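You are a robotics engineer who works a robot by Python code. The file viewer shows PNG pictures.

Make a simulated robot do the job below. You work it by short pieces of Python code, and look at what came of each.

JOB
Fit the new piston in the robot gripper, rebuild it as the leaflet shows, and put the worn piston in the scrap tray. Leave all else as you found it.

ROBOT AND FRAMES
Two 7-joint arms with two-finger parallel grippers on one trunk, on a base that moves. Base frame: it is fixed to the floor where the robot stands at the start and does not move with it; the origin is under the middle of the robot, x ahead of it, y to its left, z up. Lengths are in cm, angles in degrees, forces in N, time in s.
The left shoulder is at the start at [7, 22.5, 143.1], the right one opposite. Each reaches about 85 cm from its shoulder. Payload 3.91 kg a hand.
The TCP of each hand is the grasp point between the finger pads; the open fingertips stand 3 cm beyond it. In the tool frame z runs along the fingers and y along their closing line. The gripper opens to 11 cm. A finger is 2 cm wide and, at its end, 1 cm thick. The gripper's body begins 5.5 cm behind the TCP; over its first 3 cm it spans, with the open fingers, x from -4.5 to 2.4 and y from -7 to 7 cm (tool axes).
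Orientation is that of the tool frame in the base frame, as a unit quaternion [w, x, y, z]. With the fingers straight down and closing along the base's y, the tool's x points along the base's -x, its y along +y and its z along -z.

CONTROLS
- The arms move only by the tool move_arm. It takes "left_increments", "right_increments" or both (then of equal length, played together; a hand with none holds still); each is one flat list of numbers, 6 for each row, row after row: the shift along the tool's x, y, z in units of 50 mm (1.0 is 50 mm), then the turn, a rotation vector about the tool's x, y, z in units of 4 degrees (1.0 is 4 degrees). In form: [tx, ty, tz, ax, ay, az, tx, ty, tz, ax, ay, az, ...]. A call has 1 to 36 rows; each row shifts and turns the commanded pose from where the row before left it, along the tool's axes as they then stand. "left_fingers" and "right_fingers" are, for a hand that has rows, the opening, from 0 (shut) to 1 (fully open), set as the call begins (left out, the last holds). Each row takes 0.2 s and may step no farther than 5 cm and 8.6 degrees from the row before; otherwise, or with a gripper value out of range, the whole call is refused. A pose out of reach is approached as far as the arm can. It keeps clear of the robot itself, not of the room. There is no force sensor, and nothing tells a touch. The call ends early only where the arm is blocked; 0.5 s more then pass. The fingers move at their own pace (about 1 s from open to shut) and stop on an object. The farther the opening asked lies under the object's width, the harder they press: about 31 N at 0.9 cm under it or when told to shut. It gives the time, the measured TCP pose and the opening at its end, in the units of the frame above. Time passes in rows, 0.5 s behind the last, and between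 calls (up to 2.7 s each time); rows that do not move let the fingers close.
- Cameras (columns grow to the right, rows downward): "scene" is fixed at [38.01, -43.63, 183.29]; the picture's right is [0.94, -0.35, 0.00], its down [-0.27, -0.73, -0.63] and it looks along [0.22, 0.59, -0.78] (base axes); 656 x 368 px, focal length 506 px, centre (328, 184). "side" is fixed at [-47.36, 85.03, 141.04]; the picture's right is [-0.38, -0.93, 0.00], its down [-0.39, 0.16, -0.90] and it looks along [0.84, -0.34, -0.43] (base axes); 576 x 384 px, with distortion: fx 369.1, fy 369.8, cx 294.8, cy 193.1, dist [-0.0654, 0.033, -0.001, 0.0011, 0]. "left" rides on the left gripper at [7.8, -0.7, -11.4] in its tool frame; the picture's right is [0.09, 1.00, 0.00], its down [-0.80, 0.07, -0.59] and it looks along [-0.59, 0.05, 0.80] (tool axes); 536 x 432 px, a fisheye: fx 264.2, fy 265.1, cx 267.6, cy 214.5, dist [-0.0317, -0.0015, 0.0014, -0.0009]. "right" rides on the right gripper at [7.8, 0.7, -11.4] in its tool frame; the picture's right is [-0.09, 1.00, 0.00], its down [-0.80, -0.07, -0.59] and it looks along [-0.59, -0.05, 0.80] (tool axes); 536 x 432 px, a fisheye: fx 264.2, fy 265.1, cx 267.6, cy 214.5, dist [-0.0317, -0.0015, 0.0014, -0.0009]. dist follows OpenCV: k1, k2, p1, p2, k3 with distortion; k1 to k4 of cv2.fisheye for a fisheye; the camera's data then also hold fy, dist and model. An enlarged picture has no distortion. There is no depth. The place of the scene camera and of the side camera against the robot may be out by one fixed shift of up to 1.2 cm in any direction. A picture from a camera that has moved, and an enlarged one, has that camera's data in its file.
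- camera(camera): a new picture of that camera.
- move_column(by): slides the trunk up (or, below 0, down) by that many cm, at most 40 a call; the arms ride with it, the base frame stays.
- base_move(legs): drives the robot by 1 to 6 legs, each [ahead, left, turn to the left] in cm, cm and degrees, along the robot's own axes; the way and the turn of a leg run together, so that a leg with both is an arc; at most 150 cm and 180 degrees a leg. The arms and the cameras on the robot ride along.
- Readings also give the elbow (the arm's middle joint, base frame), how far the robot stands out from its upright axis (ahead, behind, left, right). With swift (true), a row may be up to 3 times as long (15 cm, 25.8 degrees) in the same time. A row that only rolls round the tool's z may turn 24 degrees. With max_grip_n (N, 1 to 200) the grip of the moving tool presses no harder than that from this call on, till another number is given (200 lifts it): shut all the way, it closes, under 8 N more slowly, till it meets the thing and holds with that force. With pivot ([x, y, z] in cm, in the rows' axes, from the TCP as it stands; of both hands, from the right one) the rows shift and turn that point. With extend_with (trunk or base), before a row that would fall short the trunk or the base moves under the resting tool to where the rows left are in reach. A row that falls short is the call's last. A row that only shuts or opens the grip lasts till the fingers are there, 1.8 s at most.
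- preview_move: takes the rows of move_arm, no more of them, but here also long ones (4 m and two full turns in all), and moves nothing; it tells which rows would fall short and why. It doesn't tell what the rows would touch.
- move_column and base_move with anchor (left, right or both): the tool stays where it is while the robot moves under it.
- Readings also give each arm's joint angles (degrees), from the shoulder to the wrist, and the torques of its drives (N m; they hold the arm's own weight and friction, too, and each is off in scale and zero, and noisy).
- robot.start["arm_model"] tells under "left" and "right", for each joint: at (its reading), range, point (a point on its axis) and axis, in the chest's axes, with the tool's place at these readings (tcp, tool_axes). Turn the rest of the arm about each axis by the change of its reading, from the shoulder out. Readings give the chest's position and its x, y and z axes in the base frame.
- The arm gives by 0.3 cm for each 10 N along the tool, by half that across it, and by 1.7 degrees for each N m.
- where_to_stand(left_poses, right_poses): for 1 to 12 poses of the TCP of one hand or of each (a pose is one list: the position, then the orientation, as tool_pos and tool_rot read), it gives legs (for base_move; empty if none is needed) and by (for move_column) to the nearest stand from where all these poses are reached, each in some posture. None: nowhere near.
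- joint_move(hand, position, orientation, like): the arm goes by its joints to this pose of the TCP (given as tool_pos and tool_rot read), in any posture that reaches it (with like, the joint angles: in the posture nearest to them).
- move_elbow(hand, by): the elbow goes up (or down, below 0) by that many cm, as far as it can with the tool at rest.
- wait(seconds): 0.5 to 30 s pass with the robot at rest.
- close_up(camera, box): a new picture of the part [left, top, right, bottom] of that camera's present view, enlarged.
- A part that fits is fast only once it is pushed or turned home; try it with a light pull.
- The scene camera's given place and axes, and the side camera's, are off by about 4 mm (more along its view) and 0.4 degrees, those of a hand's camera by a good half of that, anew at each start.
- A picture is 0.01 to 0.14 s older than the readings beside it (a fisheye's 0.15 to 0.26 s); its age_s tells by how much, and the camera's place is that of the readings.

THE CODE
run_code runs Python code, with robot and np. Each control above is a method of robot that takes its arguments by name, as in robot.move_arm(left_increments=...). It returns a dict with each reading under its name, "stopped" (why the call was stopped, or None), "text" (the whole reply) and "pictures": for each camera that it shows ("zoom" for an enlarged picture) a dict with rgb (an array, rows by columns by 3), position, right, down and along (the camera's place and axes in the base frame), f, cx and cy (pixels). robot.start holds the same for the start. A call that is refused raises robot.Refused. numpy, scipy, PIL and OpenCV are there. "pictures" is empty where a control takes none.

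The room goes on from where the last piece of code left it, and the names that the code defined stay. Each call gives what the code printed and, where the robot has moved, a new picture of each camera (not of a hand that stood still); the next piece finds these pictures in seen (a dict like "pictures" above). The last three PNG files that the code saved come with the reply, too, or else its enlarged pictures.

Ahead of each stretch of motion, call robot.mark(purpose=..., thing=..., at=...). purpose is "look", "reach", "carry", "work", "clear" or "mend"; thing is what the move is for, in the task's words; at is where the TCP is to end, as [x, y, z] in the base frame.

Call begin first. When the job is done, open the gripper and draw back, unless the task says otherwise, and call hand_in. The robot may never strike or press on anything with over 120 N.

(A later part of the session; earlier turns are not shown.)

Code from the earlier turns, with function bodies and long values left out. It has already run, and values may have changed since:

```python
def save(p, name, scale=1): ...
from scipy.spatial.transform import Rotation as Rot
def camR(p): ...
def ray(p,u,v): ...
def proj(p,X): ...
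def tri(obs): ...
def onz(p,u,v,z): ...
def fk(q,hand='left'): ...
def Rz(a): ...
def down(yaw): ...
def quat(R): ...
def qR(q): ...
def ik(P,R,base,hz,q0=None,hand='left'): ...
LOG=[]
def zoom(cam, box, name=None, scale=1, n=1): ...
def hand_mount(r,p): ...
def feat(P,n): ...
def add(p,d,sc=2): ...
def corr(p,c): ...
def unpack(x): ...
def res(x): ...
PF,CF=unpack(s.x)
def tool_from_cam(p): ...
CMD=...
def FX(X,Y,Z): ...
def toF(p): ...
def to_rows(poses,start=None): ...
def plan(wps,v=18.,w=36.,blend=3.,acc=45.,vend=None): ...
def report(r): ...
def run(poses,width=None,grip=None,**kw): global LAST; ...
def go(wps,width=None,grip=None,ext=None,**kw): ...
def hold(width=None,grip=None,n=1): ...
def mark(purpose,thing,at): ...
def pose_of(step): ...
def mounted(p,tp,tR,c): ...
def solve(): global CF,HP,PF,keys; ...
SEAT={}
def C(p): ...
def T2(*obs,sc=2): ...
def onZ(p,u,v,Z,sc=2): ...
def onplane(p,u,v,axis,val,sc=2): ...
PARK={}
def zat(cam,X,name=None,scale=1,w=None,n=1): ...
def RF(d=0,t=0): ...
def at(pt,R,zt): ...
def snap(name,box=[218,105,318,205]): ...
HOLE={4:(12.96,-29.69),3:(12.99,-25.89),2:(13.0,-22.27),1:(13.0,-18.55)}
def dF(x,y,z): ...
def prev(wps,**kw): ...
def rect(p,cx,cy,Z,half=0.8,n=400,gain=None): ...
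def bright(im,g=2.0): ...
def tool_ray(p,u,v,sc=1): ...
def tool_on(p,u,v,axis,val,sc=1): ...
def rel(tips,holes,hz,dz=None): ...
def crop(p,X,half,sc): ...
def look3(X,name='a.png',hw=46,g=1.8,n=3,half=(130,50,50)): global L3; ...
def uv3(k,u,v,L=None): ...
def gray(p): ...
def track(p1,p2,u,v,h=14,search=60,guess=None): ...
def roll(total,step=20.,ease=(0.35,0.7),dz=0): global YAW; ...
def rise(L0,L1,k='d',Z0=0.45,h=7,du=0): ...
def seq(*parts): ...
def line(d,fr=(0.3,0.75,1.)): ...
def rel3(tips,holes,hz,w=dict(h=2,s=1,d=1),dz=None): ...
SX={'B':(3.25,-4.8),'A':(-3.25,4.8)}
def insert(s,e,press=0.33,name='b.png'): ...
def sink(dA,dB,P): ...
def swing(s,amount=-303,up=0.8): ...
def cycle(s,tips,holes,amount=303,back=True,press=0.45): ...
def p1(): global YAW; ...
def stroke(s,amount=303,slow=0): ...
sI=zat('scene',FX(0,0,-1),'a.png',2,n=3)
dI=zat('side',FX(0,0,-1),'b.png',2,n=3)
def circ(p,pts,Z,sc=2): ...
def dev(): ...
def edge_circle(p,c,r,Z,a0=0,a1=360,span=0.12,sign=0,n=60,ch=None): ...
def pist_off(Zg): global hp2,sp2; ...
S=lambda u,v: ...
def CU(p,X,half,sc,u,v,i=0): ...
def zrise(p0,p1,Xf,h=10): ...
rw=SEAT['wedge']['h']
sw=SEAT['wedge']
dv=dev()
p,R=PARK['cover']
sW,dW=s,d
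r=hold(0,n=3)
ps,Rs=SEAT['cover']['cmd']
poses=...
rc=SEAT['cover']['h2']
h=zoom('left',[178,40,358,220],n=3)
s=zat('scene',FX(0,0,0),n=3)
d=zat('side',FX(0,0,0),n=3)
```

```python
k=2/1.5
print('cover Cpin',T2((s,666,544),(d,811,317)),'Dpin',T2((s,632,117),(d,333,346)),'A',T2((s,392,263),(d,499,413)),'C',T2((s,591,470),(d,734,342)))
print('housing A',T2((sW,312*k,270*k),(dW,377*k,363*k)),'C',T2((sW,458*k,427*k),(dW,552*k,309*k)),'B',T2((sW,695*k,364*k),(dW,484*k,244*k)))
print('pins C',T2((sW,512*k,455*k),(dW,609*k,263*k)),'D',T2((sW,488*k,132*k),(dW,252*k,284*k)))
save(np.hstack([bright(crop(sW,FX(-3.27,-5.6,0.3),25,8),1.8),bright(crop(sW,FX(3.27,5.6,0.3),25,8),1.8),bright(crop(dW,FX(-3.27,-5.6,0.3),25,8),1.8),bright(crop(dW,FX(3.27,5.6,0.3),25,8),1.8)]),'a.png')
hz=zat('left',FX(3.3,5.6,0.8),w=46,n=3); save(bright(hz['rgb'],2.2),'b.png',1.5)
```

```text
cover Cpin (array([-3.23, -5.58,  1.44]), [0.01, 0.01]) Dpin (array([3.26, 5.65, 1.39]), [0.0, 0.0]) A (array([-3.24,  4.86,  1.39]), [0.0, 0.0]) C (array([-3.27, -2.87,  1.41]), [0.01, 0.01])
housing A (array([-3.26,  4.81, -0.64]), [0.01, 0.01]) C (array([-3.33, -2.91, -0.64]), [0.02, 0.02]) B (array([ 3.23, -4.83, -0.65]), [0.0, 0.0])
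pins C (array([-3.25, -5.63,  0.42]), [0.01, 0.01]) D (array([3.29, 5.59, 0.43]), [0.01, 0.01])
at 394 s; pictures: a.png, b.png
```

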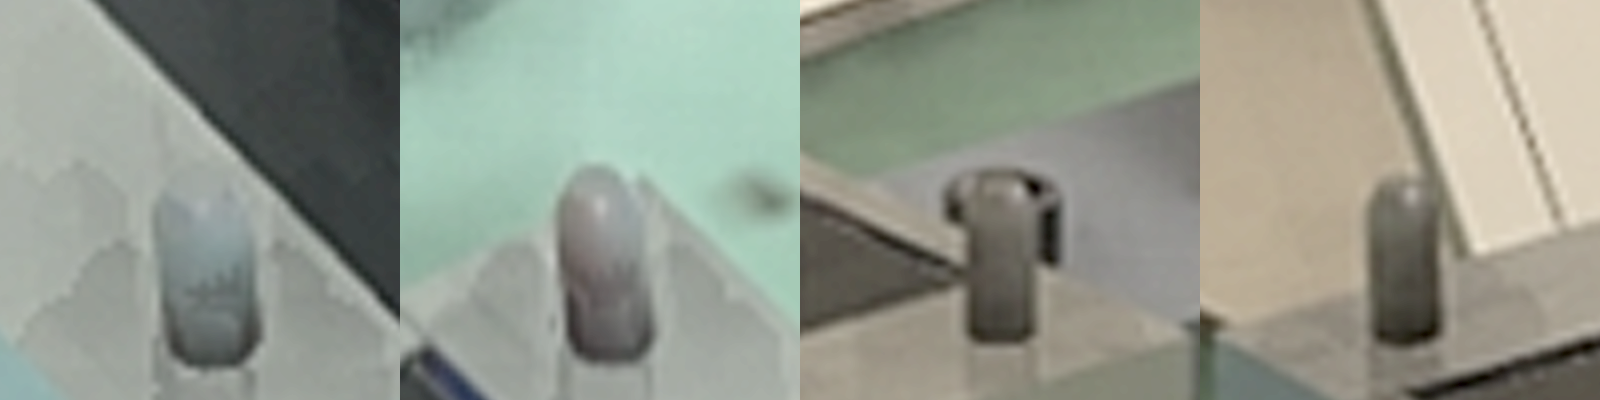

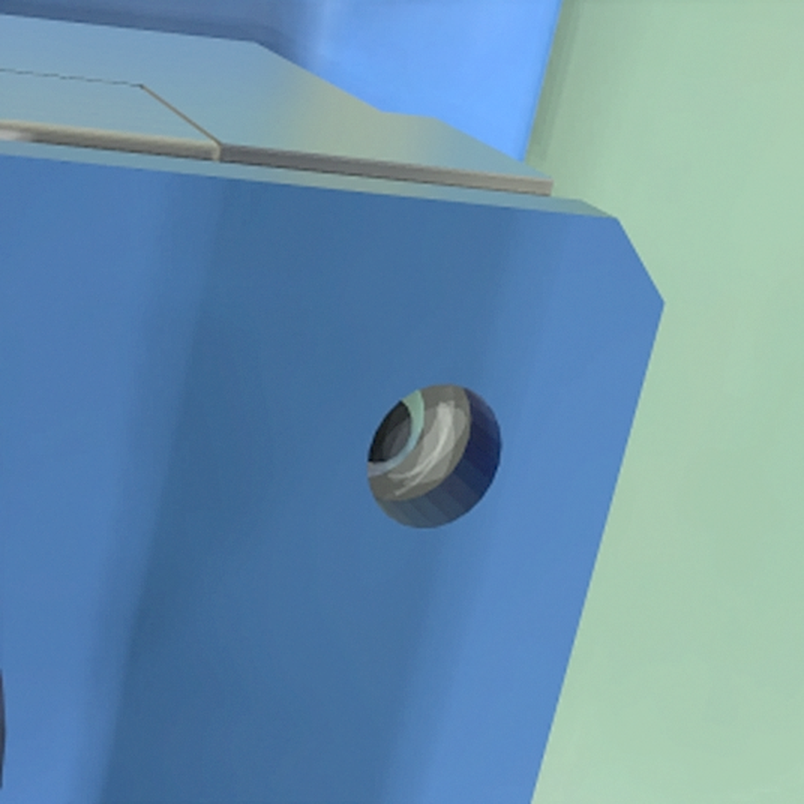

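```python
mark('carry','blue cover',FX(0.16,-0.03,2.8))
poses=[(FX(0.16,-0.03,4.25),RF()),(FX(0.16,-0.03,4.0),RF()),(FX(0.16,-0.03,3.7),RF()),(FX(0.16,-0.03,3.45),RF())]
run(poses); dv=dev(); print(dv)
assert dv[2]<0.33
poses=plan([(FX(0.16,-0.03,2.75),RF(),2)])
run(poses+[poses[-1]])
h=zoom('left',[178,40,358,220],n=3); s=zat('scene',FX(0,0,1),n=3); d=zat('side',FX(0,0,0),n=3)
save(np.hstack([bright(h['rgb'],1.8),bright(rc['rgb'],1.8)]),'a.png',1.5)
save(np.vstack([bright(s['rgb'],1.8),bright(SEAT['cover']['s']['rgb'],1.8)]),'b.png',1.5); save(np.vstack([bright(d['rgb'],1.8),bright(SEAT['cover']['d']['rgb'],1.8)]),'c.png',1.5)
```

```text
#177 t=394.9 cmdF=[ 0.16 -0.03  3.45] dRead=[-0.29 -0.09  0.16] dCam=[-0.23 -0.02 -0.02] dRot=[ 0.03 -0.15 -0.04] w=3.96 q=[ 52  92 -91 121 -55 -17  59] tq=[ 3.97  7.89  5.58  2.74  0.36 -0.01  0.03] cz=140.52 
[-0.26 -0.05  0.07]
#178 t=395.8 cmdF=[ 0.16 -0.03  2.75] dRead=[-0.26 -0.01  0.47] dCam=[-0.16  0.06  0.4 ] dRot=[ 0.08 -0.06  0.14] w=3.96 q=[ 52  92 -91 120 -54 -18  59] tq=[3.28 5.92 4.65 2.37 0.08 0.17 0.05] cz=140.54
at 396 s; pictures: scene, left, side, a.png, b.png, c.png
```

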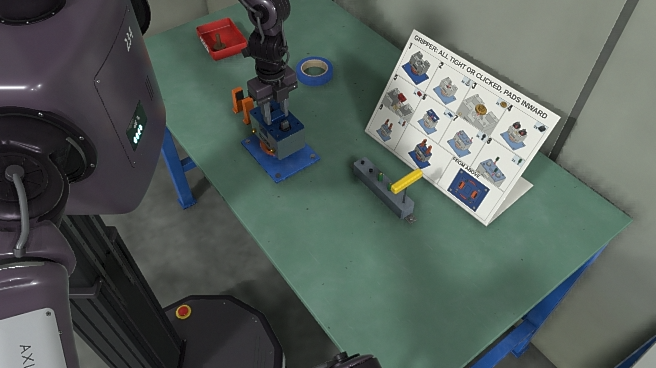

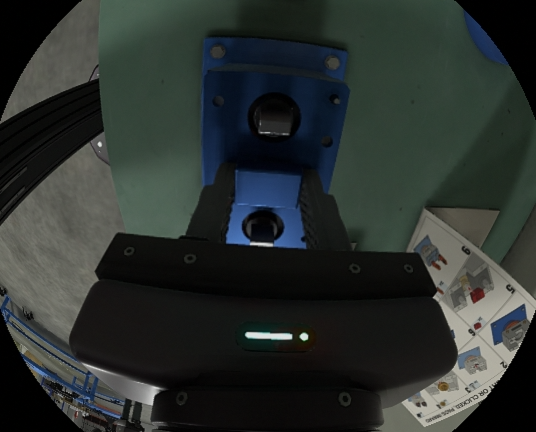

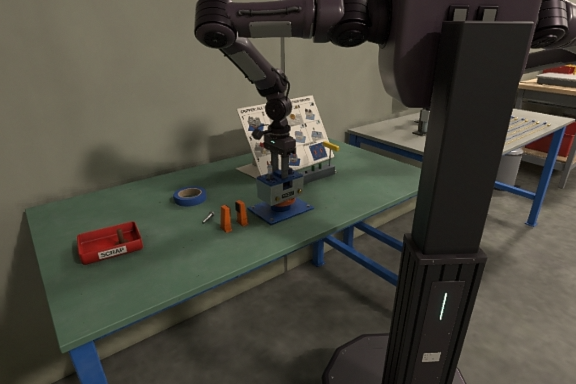

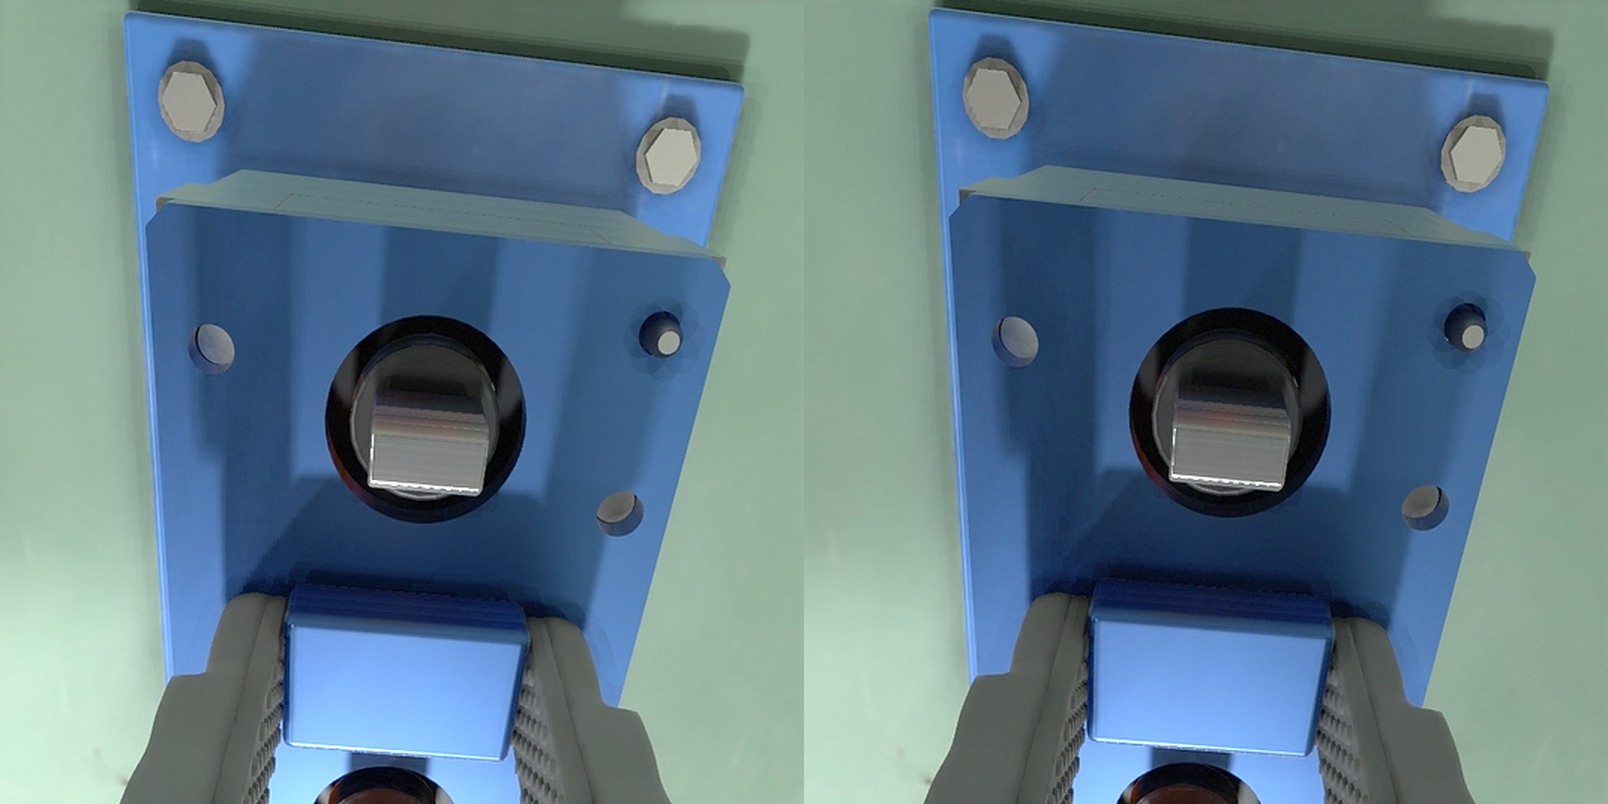

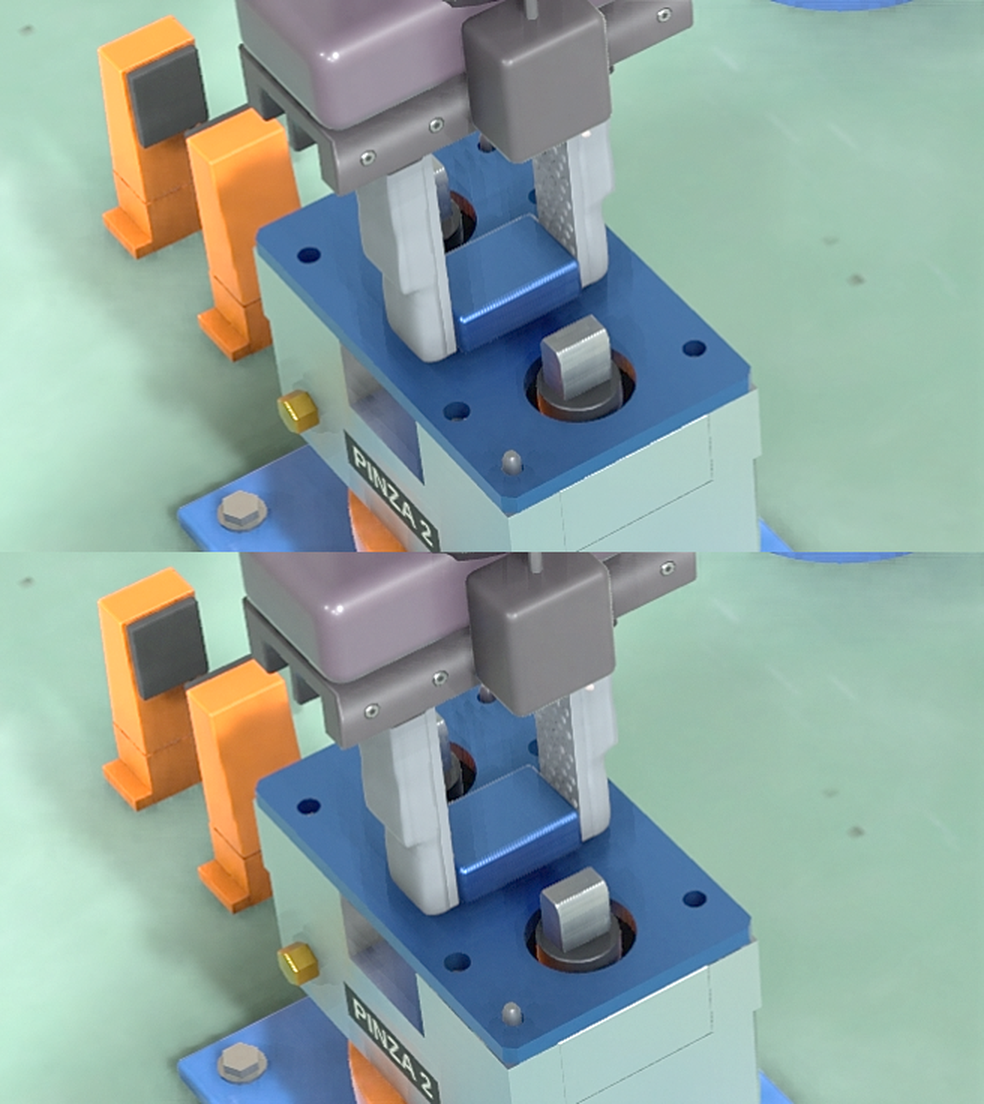

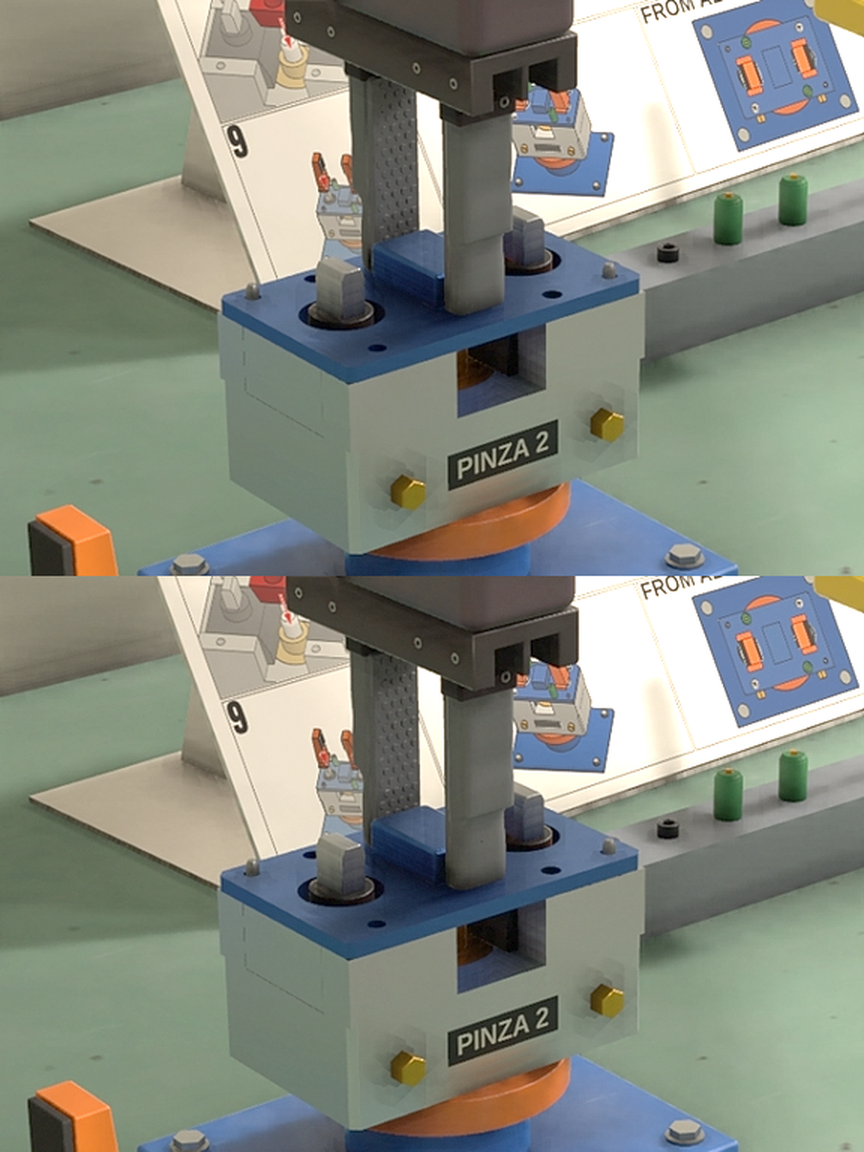

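```python
mark('clear','blue cover',CMD[0]+[0,0,3.5])
hold(5.0)
p=FX(13.1,-19.0,-5.85); R=RF()
mark('reach','near cover screw',p)
poses=plan([(CMD[0]+[0,0,3.6],RF()),(FX(2,-3,6.6),RF())],blend=[1.5],v=22)
up=[(CMD[0]+[0,0,0.9],RF()),(CMD[0]+[0,0,2.6],RF())]
poses=plan([(CMD[0]+[0,0,4.0],RF()),(FX(7,-10.5,5.8),RF()),(p+[0,0,7],R),(p+[0,0,1.1],R,10)],blend=[1.5,4,3],v=22)
print(np.round([toF(a[0]) for a in poses],1))
print(HOLE, SX)
print(SEAT['screwA']['h']['f'],SEAT['screwA']['h']['cx'],SEAT['screwA']['h']['cy'])
save(np.hstack([bright(SEAT['screwA']['h']['rgb'],1.8),bright(SEAT['screwB']['h']['rgb'],1.8)]),'a.png',1.5)
for i,L in enumerate(LOG):
    if 30<i<135: print(i+1,L['r']['t'],toF(L['cmd'][0]),L['r']['left_grip_width'],round(L['r']['left_joint angles'][6]),L['r']['left_joint torques'][6])
```

```text
#179 t=396.8 cmdF=[ 0.16 -0.03  2.75] dRead=[-0.23 -0.02  0.45] dCam=[-0.14  0.05  0.38] dRot=[0.08 0.02 0.14] w=5.01 q=[ 52  92 -91 120 -54 -17  59] tq=[ 2.87  6.38  3.91  2.48 -0.11  0.25 -0.03] cz=140.53 
[[  0.2  -0.    3.5]
 [  0.2  -0.1   5.8]
 [  1.7  -2.4   6.5]
 [  4.   -5.8   6.2]
 [  6.2  -9.2   5.8]
 [  8.4 -12.4   4.7]
 [ 10.5 -15.3   3.2]
 [ 12.1 -17.6   1.8]
 [ 12.8 -18.6   0.5]
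 [ 13.1 -19.   -1.1]
 [ 13.1 -19.   -2.9]
 [ 13.1 -19.   -4.3]
 [ 13.1 -19.   -4.8]]
{4: (12.96, -29.69), 3: (12.99, -25.89), 2: (13.0, -22.27), 1: (np.float64(13.020107529596403), np.float64(-19.066307455305463))} {'B': (3.25, -4.8), 'A': (-3.25, 4.8)}
1302.4 265.5 582.4
32 78.6 [ 3.37 -4.76 11.27] 8.4 -144 -0.11
33 82.2 [ 3.37 -4.76 11.27] 8.4 159 -0.01
34 86.3 [ 3.37 -4.76 12.07] 8.4 -144 0.05
35 87.4 [ 3.33 -4.78 11.35] 8.4 -144 0.07
36 90.9 [ 3.33 -4.78 11.35] 8.4 159 0.02
37 95.0 [ 3.33 -4.78 12.15] 8.4 -144 0.02
38 95.9 [ 3.32 -4.77 11.43] 8.4 -144 -0.1
39 96.1 [ 3.32 -4.77 11.31] 8.4 -144 -0.09
40 99.7 [ 3.32 -4.77 11.31] 8.4 158 -0.01
41 104.1 [ 3.32 -4.77 12.21] 8.4 -144 -0.01
42 105.0 [ 3.38 -4.8  11.42] 8.4 -144 -0.12
43 108.9 [ 3.38 -4.8  11.42] 8.4 158 0.01
44 113.0 [ 3.38 -4.8  12.37] 8.4 -144 0.0
45 114.0 [ 3.32 -4.72 11.54] 8.4 -145 0.02
46 117.6 [ 3.32 -4.72 11.54] 8.4 158 -0.07
47 121.8 [ 3.32 -4.72 12.49] 8.4 -144 0.02
48 122.7 [ 3.37 -4.75 11.56] 8.4 -144 -0.07
49 126.3 [ 3.37 -4.75 11.56] 8.4 158 0.0
50 127.5 [ 3.37 -4.75 12.76] 8.4 159 -0.08
51 132.9 [-3.17  4.83 12.1 ] 8.4 -147 0.04
52 134.0 [-3.16  4.82 11.15] 8.4 -148 0.04
53 138.3 [-3.16  4.82 11.15] 8.4 151 -0.03
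54 142.4 [-3.16  4.82 12.1 ] 8.4 -147 0.01
55 143.4 [-3.19  4.9  11.16] 8.4 -148 -0.03
56 147.0 [-3.19  4.9  11.16] 8.4 150 0.04
57 151.1 [-3.19  4.9  12.11] 8.4 -147 0.01
58 152.2 [-3.17  4.87 11.33] 8.4 -148 -0.03
59 155.7 [-3.17  4.87 11.33] 8.4 150 0.03
60 160.0 [-3.17  4.87 12.28] 8.4 -147 0.03
61 161.1 [-3.11  4.85 11.44] 8.4 -147 -0.02
62 164.7 [-3.11  4.85 11.44] 8.4 150 0.07
63 169.1 [-3.11  4.85 12.39] 8.4 -147 0.02
64 170.3 [-3.07  4.86 11.47] 8.4 -148 -0.11
65 173.8 [-3.07  4.86 11.47] 8.4 150 -0.02
66 177.9 [-3.07  4.86 12.42] 8.4 -146 -0.03
67 178.8 [-3.18  4.87 11.52] 8.4 -147 0.05
68 182.4 [-3.18  4.87 11.52] 8.4 165 0.05
69 188.6 [ 13.02 -34.58   2.9 ] 8.4 73 0.0
70 190.5 [ 12.97 -34.46  -1.3 ] 8.4 71 0.02
71 191.3 [ 12.97 -34.46  -1.3 ] 10.39 70 0.09
72 193.2 [ 12.97 -34.46   5.  ] 10.39 74 0.03
73 197.1 [ 3.3  -4.72  3.3 ] 1.97 65 -0.01
74 197.9 [ 3.3  -4.72  3.3 ] 0.89 65 -0.04
75 198.9 [ 3.3  -4.72  4.  ] 0.89 65 -0.1
76 201.8 [ 13.04 -22.13  -3.55] 0.89 68 0.02
77 203.6 [ 13.06 -21.92  -5.85] 0.89 67 -0.02
78 204.9 [ 13.03 -22.72  -3.85] 0.89 68 -0.02
79 207.4 [ 13.08 -20.41  -4.77] 0.89 55 0.03
80 208.5 [ 13.06 -20.67  -5.09] 0.89 55 0.03
81 209.8 [ 13.06 -20.71  -5.85] 0.89 55 -0.07
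82 211.0 [ 13.06 -20.71  -5.85] 1.4 55 -0.08
83 215.9 [-3.2   4.87  3.3 ] 1.89 -51 -0.01
84 216.2 [-3.21  4.84  3.25] 1.89 -51 0.07
85 217.0 [-3.21  4.84  3.25] 0.87 -51 -0.07
86 219.2 [-3.21  4.84  3.25] 0.87 49 0.01
87 220.2 [-3.21  4.84  3.75] 0.87 49 0.01
88 224.1 [ 13.1  -18.99  -4.1 ] 0.87 26 -0.04
89 225.2 [ 13.01 -18.94  -4.75] 0.87 26 -0.04
90 226.3 [ 13.04 -18.97  -5.8 ] 0.87 26 0.0
91 227.2 [ 13.04 -18.97  -5.8 ] 1.97 26 -0.03
92 230.7 [0.07 0.06 2.95] 5.19 58 0.07
93 231.0 [0.18 0.06 2.95] 5.23 58 -0.15
94 232.3 [0.18 0.06 2.95] 3.93 59 0.08
95 233.5 [0.18 0.06 3.75] 3.93 58 0.13
96 238.0 [ -3.   -23.    -8.72] 3.93 86 0.0
97 238.8 [ -3.   -23.    -8.72] 5.25 86 0.03
98 242.5 [0.15 0.1  3.3 ] 5.24 59 -0.01
99 243.7 [ 0.13 -0.15  0.7 ] 3.62 58 -0.11
100 244.4 [ 0.13 -0.15  0.7 ] 2.3 58 -0.11
101 245.7 [ 0.13 -0.15  1.4 ] 2.17 58 -0.02
102 249.8 [  6.   -19.5   -9.15] 2.17 74 0.02
103 250.5 [  6.   -19.5   -9.15] 3.36 74 -0.07
104 254.0 [ 0.13 -4.1   3.3 ] 3.36 67 -0.07
105 254.3 [ 0.15 -4.1   3.3 ] 3.36 67 0.01
106 255.1 [ 0.15 -4.1   3.3 ] 1.52 67 0.02
107 256.4 [ 0.15 -4.1   4.1 ] 1.52 67 0.03
108 260.7 [  6.   -26.    -5.68] 1.52 79 -0.1
109 262.0 [  6.   -26.    -5.68] 3.17 79 -0.06
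110 266.8 [0.12 4.1  3.3 ] 3.17 51 0.06
111 267.5 [0.12 4.1  3.3 ] 1.58 51 0.08
112 272.3 [ 8.   14.5  -5.68] 1.57 37 -0.03
113 273.1 [ 8.   14.5  -5.68] 3.55 37 -0.02
114 277.0 [0.15 0.   0.9 ] 3.55 58 -0.08
115 278.0 [ 0.17  0.04 -0.25] 3.55 57 -0.06
116 278.8 [ 0.17  0.04 -0.25] 2.3 57 0.03
117 280.1 [0.17 0.04 0.35] 2.3 57 -0.04
118 284.1 [-8.5 15.  -7.3] 2.3 36 0.03
119 285.0 [-8.5  15.   -8.45] 2.3 38 0.01
120 286.0 [-8.5  15.   -8.45] 3.32 38 0.03
121 289.8 [ 0.17  0.06 -0.15] 3.32 56 -0.09
122 290.5 [ 0.17  0.06 -0.15] 1.26 57 -0.03
123 291.8 [0.17 0.06 0.65] 1.25 57 -0.01
124 298.9 [ 9.5 49.2  7.2] 1.25 59 0.06
125 301.1 [ 9.5 49.2 -5.8] 1.25 61 -0.03
126 302.1 [ 9.5 49.2 -5.8] 3.24 61 -0.09
127 304.1 [ 9.5 49.2  6.2] 3.24 61 0.05
128 311.0 [ -8.25 -46.9   -2.2 ] 3.24 95 -0.07
129 312.5 [ -8.74 -54.88  -3.1 ] 3.24 89 -0.01
130 313.6 [ -8.69 -54.88  -6.3 ] 3.24 85 0.03
131 314.4 [ -8.69 -54.88  -6.3 ] 1.25 85 0.0
132 320.5 [0.18 0.62 3.3 ] 1.25 43 0.04
133 321.8 [0.15 0.36 2.  ] 1.25 43 -0.04
134 322.9 [0.15 0.36 1.2 ] 1.25 43 0.02
135 324.2 [0.21 0.48 0.95] 1.25 43 -0.13
at 397 s; pictures: scene, left, side, a.png
```

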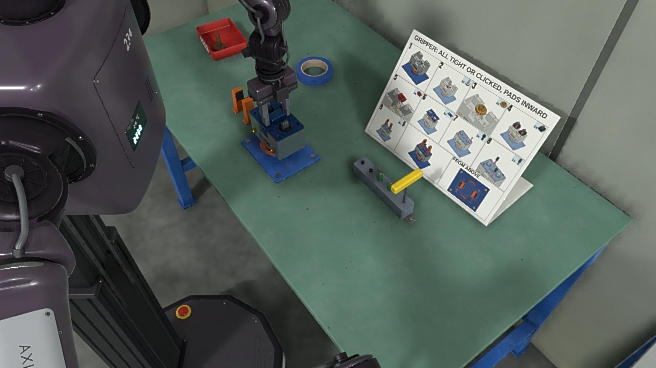

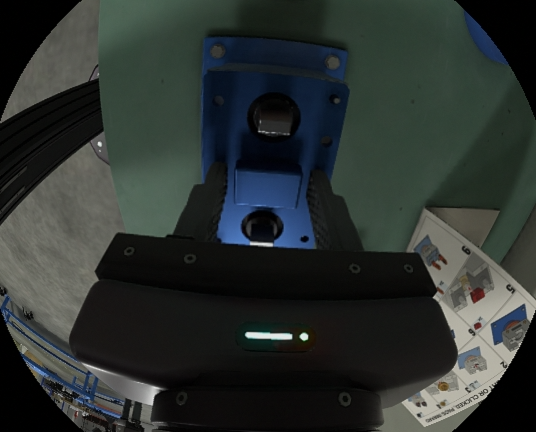

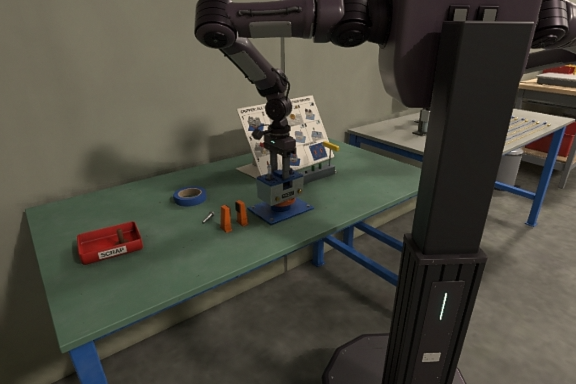

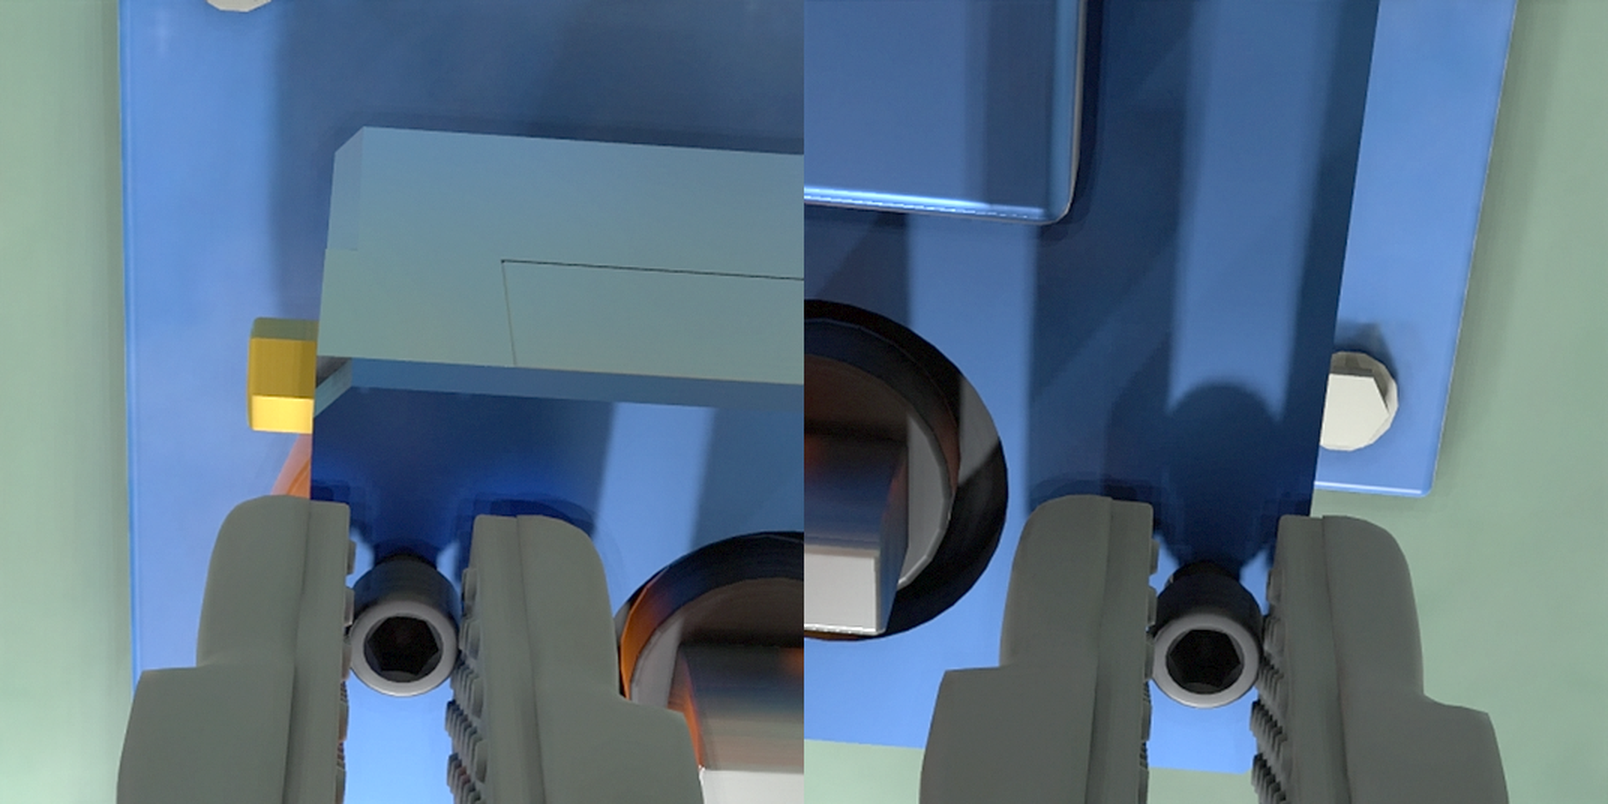

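```python
mark('reach','near cover screw',p)
run(poses+[poses[-1]]*2)
im=look3(FX(13.02,-19.07,-8.25),half=(130,40,40))
h=zoom('left',[218,105,318,205],n=3); save(bright(h['rgb'],2.0),'b.png',1.5)
s=zat('scene',FX(0,0,1),n=3); d=zat('side',FX(0,0,0),n=3); sC,dC=s,d
save(bright(s['rgb'],1.8),'c.png',2)
```

```text
#180 t=400.5 cmdF=[ 13.1  -19.    -4.75] dRead=[-0.19 -0.01  0.16] dCam=[-0.18 -0.03  0.21] dRot=[0.15 0.03 0.  ] w=5.03 q=[ 60  47 -90  71 -62 -12  58] tq=[13.33  4.61  6.32  1.88  0.12 -0.18 -0.04] cz=140.45
at 401 s; pictures: scene, left, side, a.png, b.png, c.png
```

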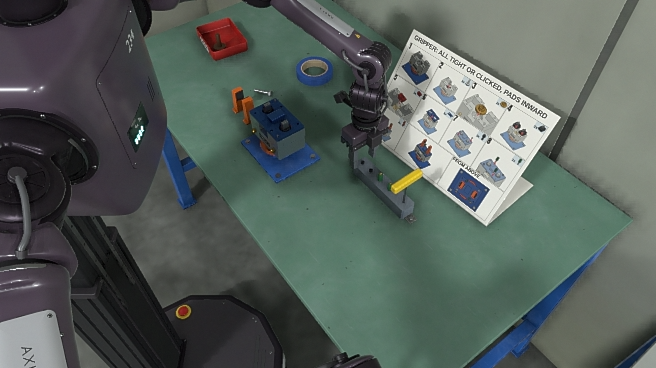

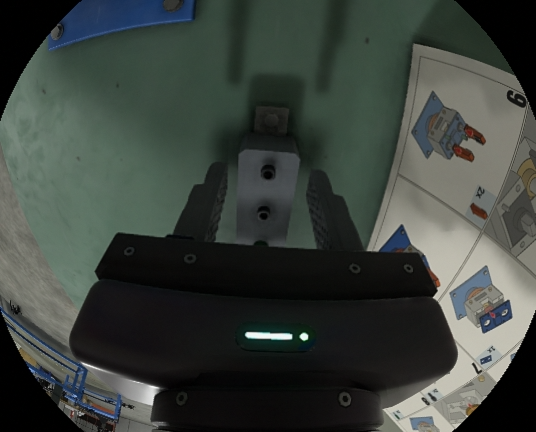

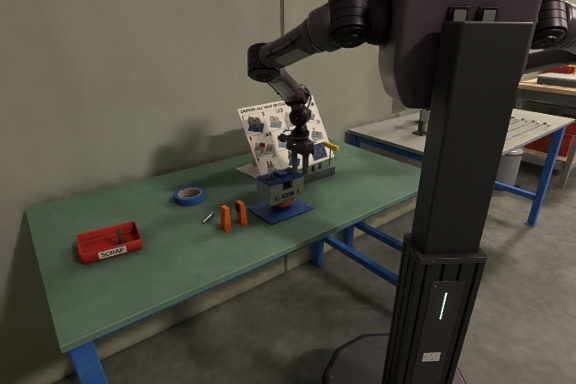

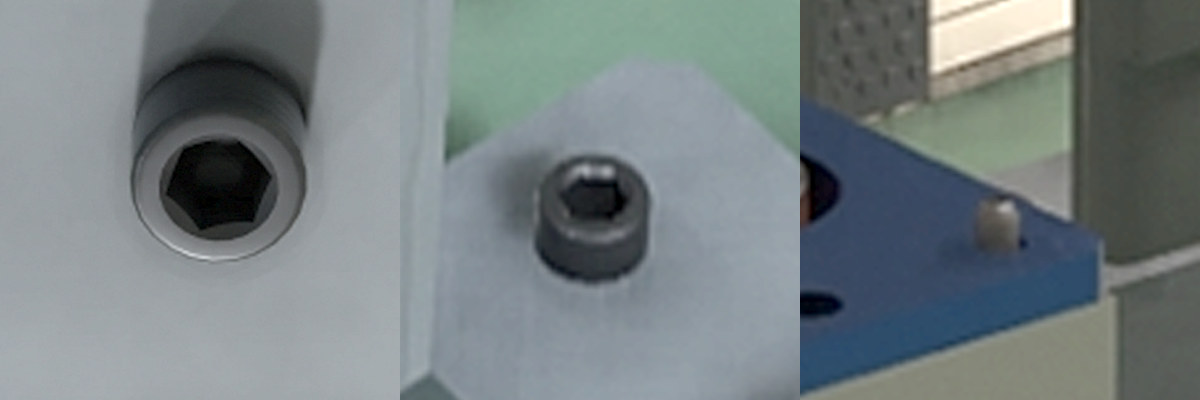

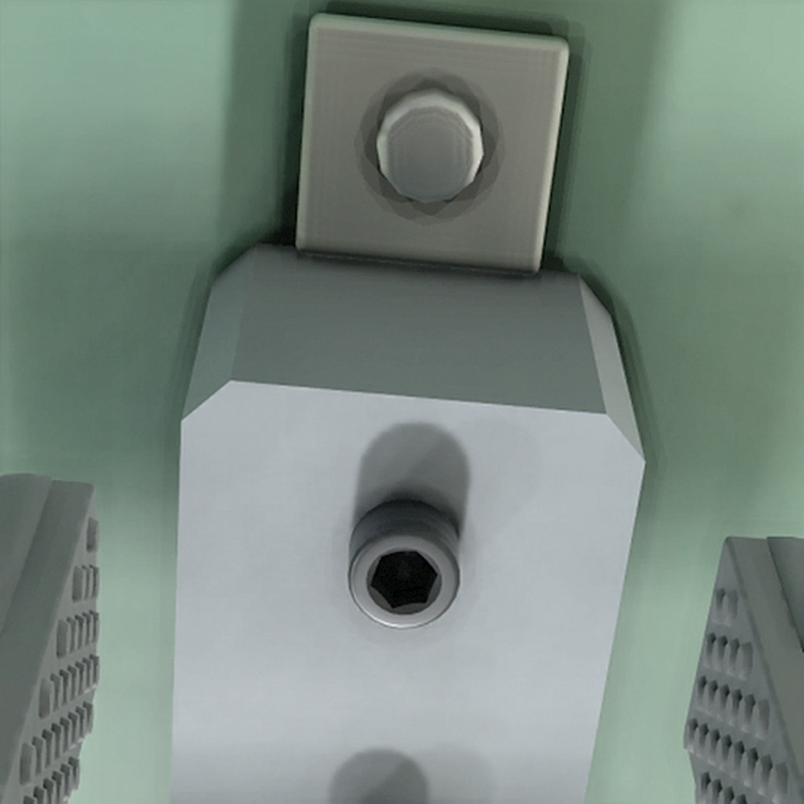

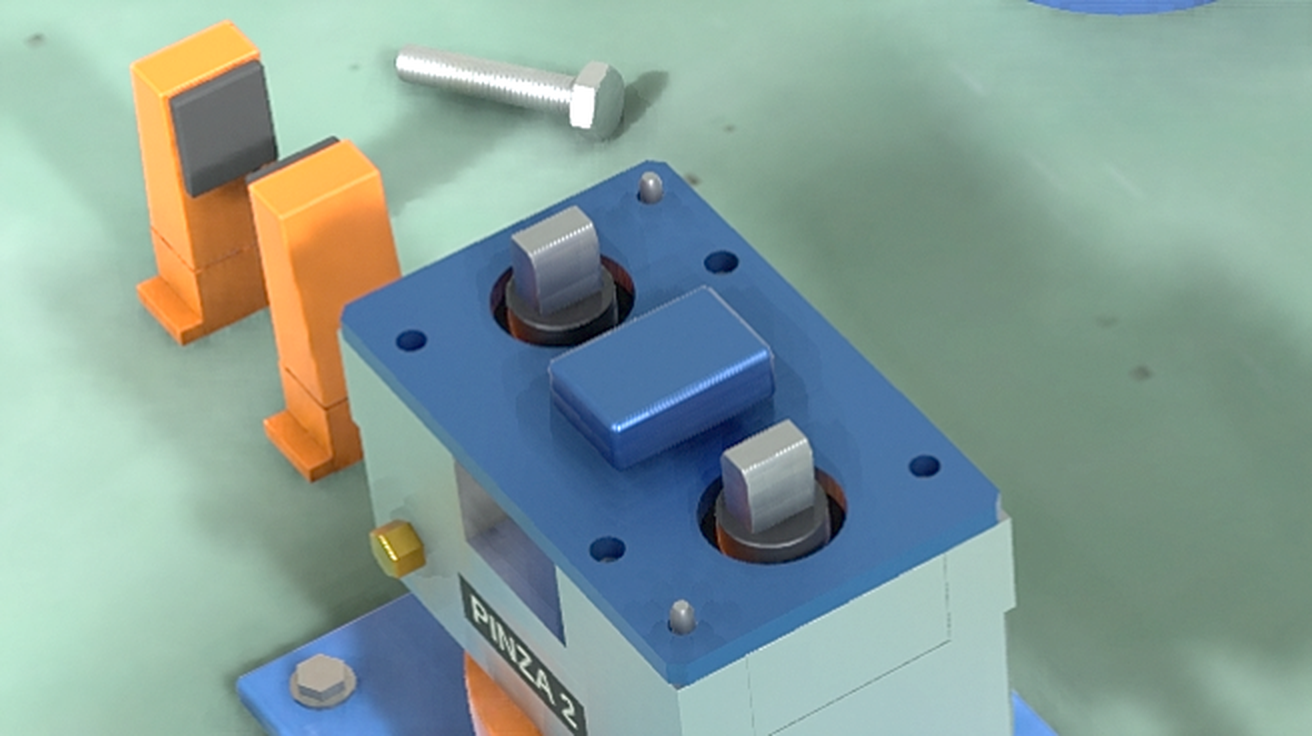

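```python
def tcirc(p,pts,z,sc=1):
    Q=np.array([tool_on(p,u,v,2,z,sc)[:2] for u,v in pts]); s=np.linalg.lstsq(np.c_[2*Q,np.ones(len(Q))],(Q**2).sum(1),rcond=None)[0]
    r=np.sqrt(s[2]+s[0]**2+s[1]**2); return np.round(s[:2],3),round(float(r),3)
pts=[uv3('h',*a) for a in [(132,186),(215,262),(306,190),(222,113)]]
for z in (3.5,3.65,3.8): print(z,tcirc(L3['h'],pts,z))
for nm,pp in (('screwA',[(350,648),(403,696),(458,651),(405,602)]),('screwB',[(1152-804,658),(1205-804,708),(1260-804,661),(1207-804,612)])):
    for z in (2.2,2.35,2.5): print(nm,z,tcirc(SEAT[nm]['h'],pp,z,1.5))
print(T2((L3['h'],*uv3('h',219,188)),(L3['s'],*uv3('s',592,197)),sc=1), onZ(L3['s'],*uv3('s',592,197),-8.25,1))
print(CF['left'])
print(toF(SEAT['screwA']['cmd'][0]), np.degrees(Rot.from_matrix(SEAT['screwA']['cmd'][1]@RF().T).as_rotvec()))
```

```text
3.5 (array([0.01, 0.02]), 0.472)
3.65 (array([-0.07,  0.03]), 0.476)
3.8 (array([-0.15,  0.03]), 0.481)
screwA 2.2 (array([0.08, 0.01]), 0.44)
screwA 2.35 (array([-0.  ,  0.02]), 0.444)
screwA 2.5 (array([-0.09,  0.03]), 0.449)
screwB 2.2 (array([-0.02,  0.  ]), 0.447)
screwB 2.35 (array([-0.11,  0.01]), 0.452)
screwB 2.5 (array([-0.2 ,  0.02]), 0.457)
(array([ 13.07, -18.98,  -8.3 ]), [0.05, 0.05]) [ 12.99 -19.    -8.25]
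[ 0.01 -0.06 -0.39  0.15 -0.17 -0.25]
[-3.21  4.84  3.25] [0. 0. 0.]
at 401 s; pictures: none, as the robot has not moved
```

```python
p=FX(13.11,-19.08,-5.78)
mark('reach','near cover screw',p)
run(line(p-CMD[0],(0.25,0.65,0.92,1.)),width=1.8)
r=hold(0,n=2)
h=zoom('left',[218,105,318,205],n=3); save(np.hstack([bright(h['rgb'],2.0),bright(SEAT['screwA']['h']['rgb'],2.0)]),'b.png',1.5)
```

```text
#181 t=401.6 cmdF=[ 13.11 -19.08  -5.78] dRead=[-0.12 -0.    0.2 ] dCam=[-0.14  0.03  0.27] dRot=[0.18 0.05 0.14] w=1.85 q=[ 60  45 -92  69 -60 -11  58] tq=[13.78  3.97  5.9   1.66 -0.02 -0.09 -0.04] cz=140.49 
#182 t=402.6 cmdF=[ 13.11 -19.08  -5.78] dRead=[-0.14  0.03  0.25] dCam=[-0.16  0.07  0.32] dRot=[0.23 0.09 0.14] w=0.88 q=[ 60  45 -92  69 -61 -11  58] tq=[14.41  4.06  5.79  1.79 -0.1  -0.07 -0.02] cz=140.49
at 403 s; pictures: scene, left, side, b.png
```

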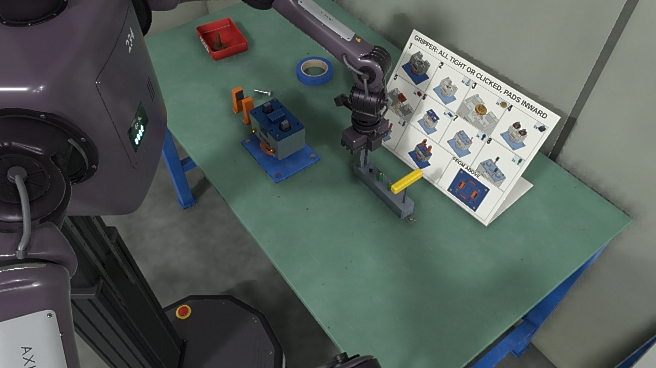

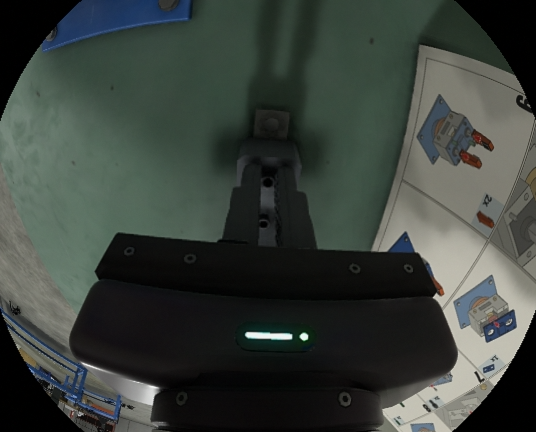

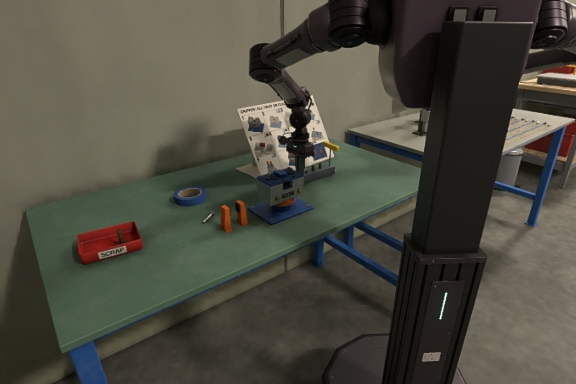

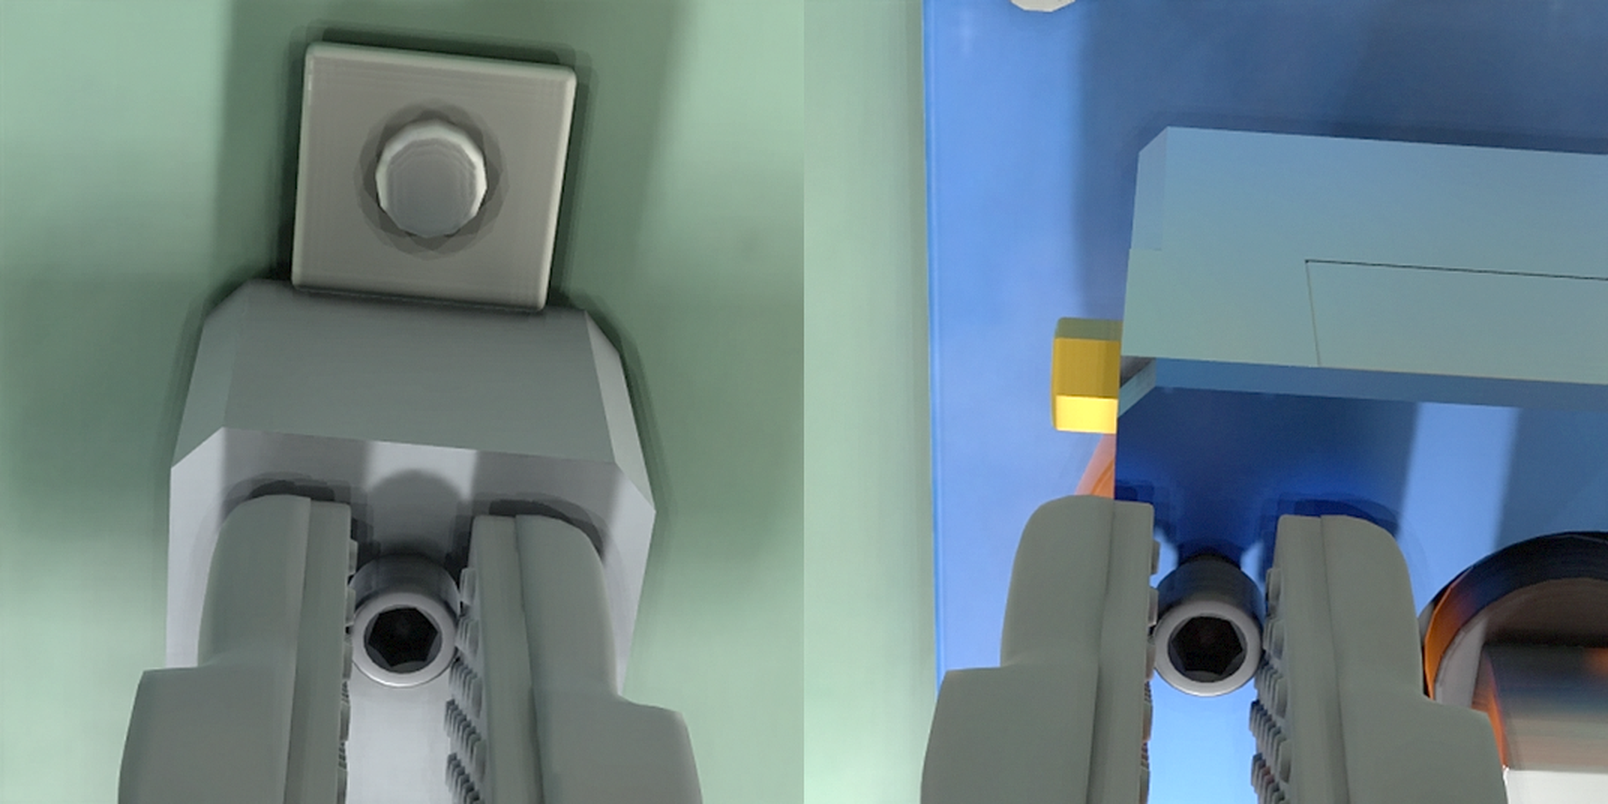

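```python
print(tcirc(h,[(351,637),(403,686),(457,640),(405,591)],2.7,1.5))
tgt=FX(-3.1,4.92,4.85)
mark('carry','near cover screw',FX(-3.1,4.92,3.55))
poses=plan([(CMD[0]+[0,0,2.0],RF(),8),(CMD[0]+[0,0,6.5],RF()),(FX(7,-10,7.8),RF()),(tgt+[0,0,2.8],RF()),(tgt,RF(),8)],blend=[0,3.5,4,1.3],v=22)
print(np.round([toF(a[0]) for a in poses],1))
run(poses+[poses[-1]]*2)
im=look3(FX(-3.25,4.8,0.4),half=(130,40,40),g=2.6)
save(im,'a.png',1.4)
```

```text
(array([-0.1 ,  0.03]), 0.451)
[[ 13.1 -19.1  -4.9]
 [ 13.1 -19.1  -3.3]
 [ 13.1 -19.   -0.6]
 [ 11.7 -17.    2.3]
 [  9.7 -14.1   4.6]
 [  7.7 -11.    6.7]
 [  5.5  -7.8   7.7]
 [  3.1  -4.2   7.7]
 [  0.7  -0.7   7.7]
 [ -1.3   2.2   7.7]
 [ -2.6   4.2   7.6]
 [ -3.1   4.9   6.7]
 [ -3.1   4.9   5.4]
 [ -3.1   4.9   4.8]]
#183 t=406.1 cmdF=[-3.1   4.92  4.85] dRead=[-0.22  0.08  0.22] dCam=[-0.11  0.03  0.16] dRot=[0.28 0.05 0.09] w=0.88 q=[ 55 105 -99 127 -50 -17  52] tq=[ 1.81  7.14  4.85  2.3  -0.11 -0.1   0.03] cz=140.66
at 406 s; pictures: scene, left, side, a.png
```

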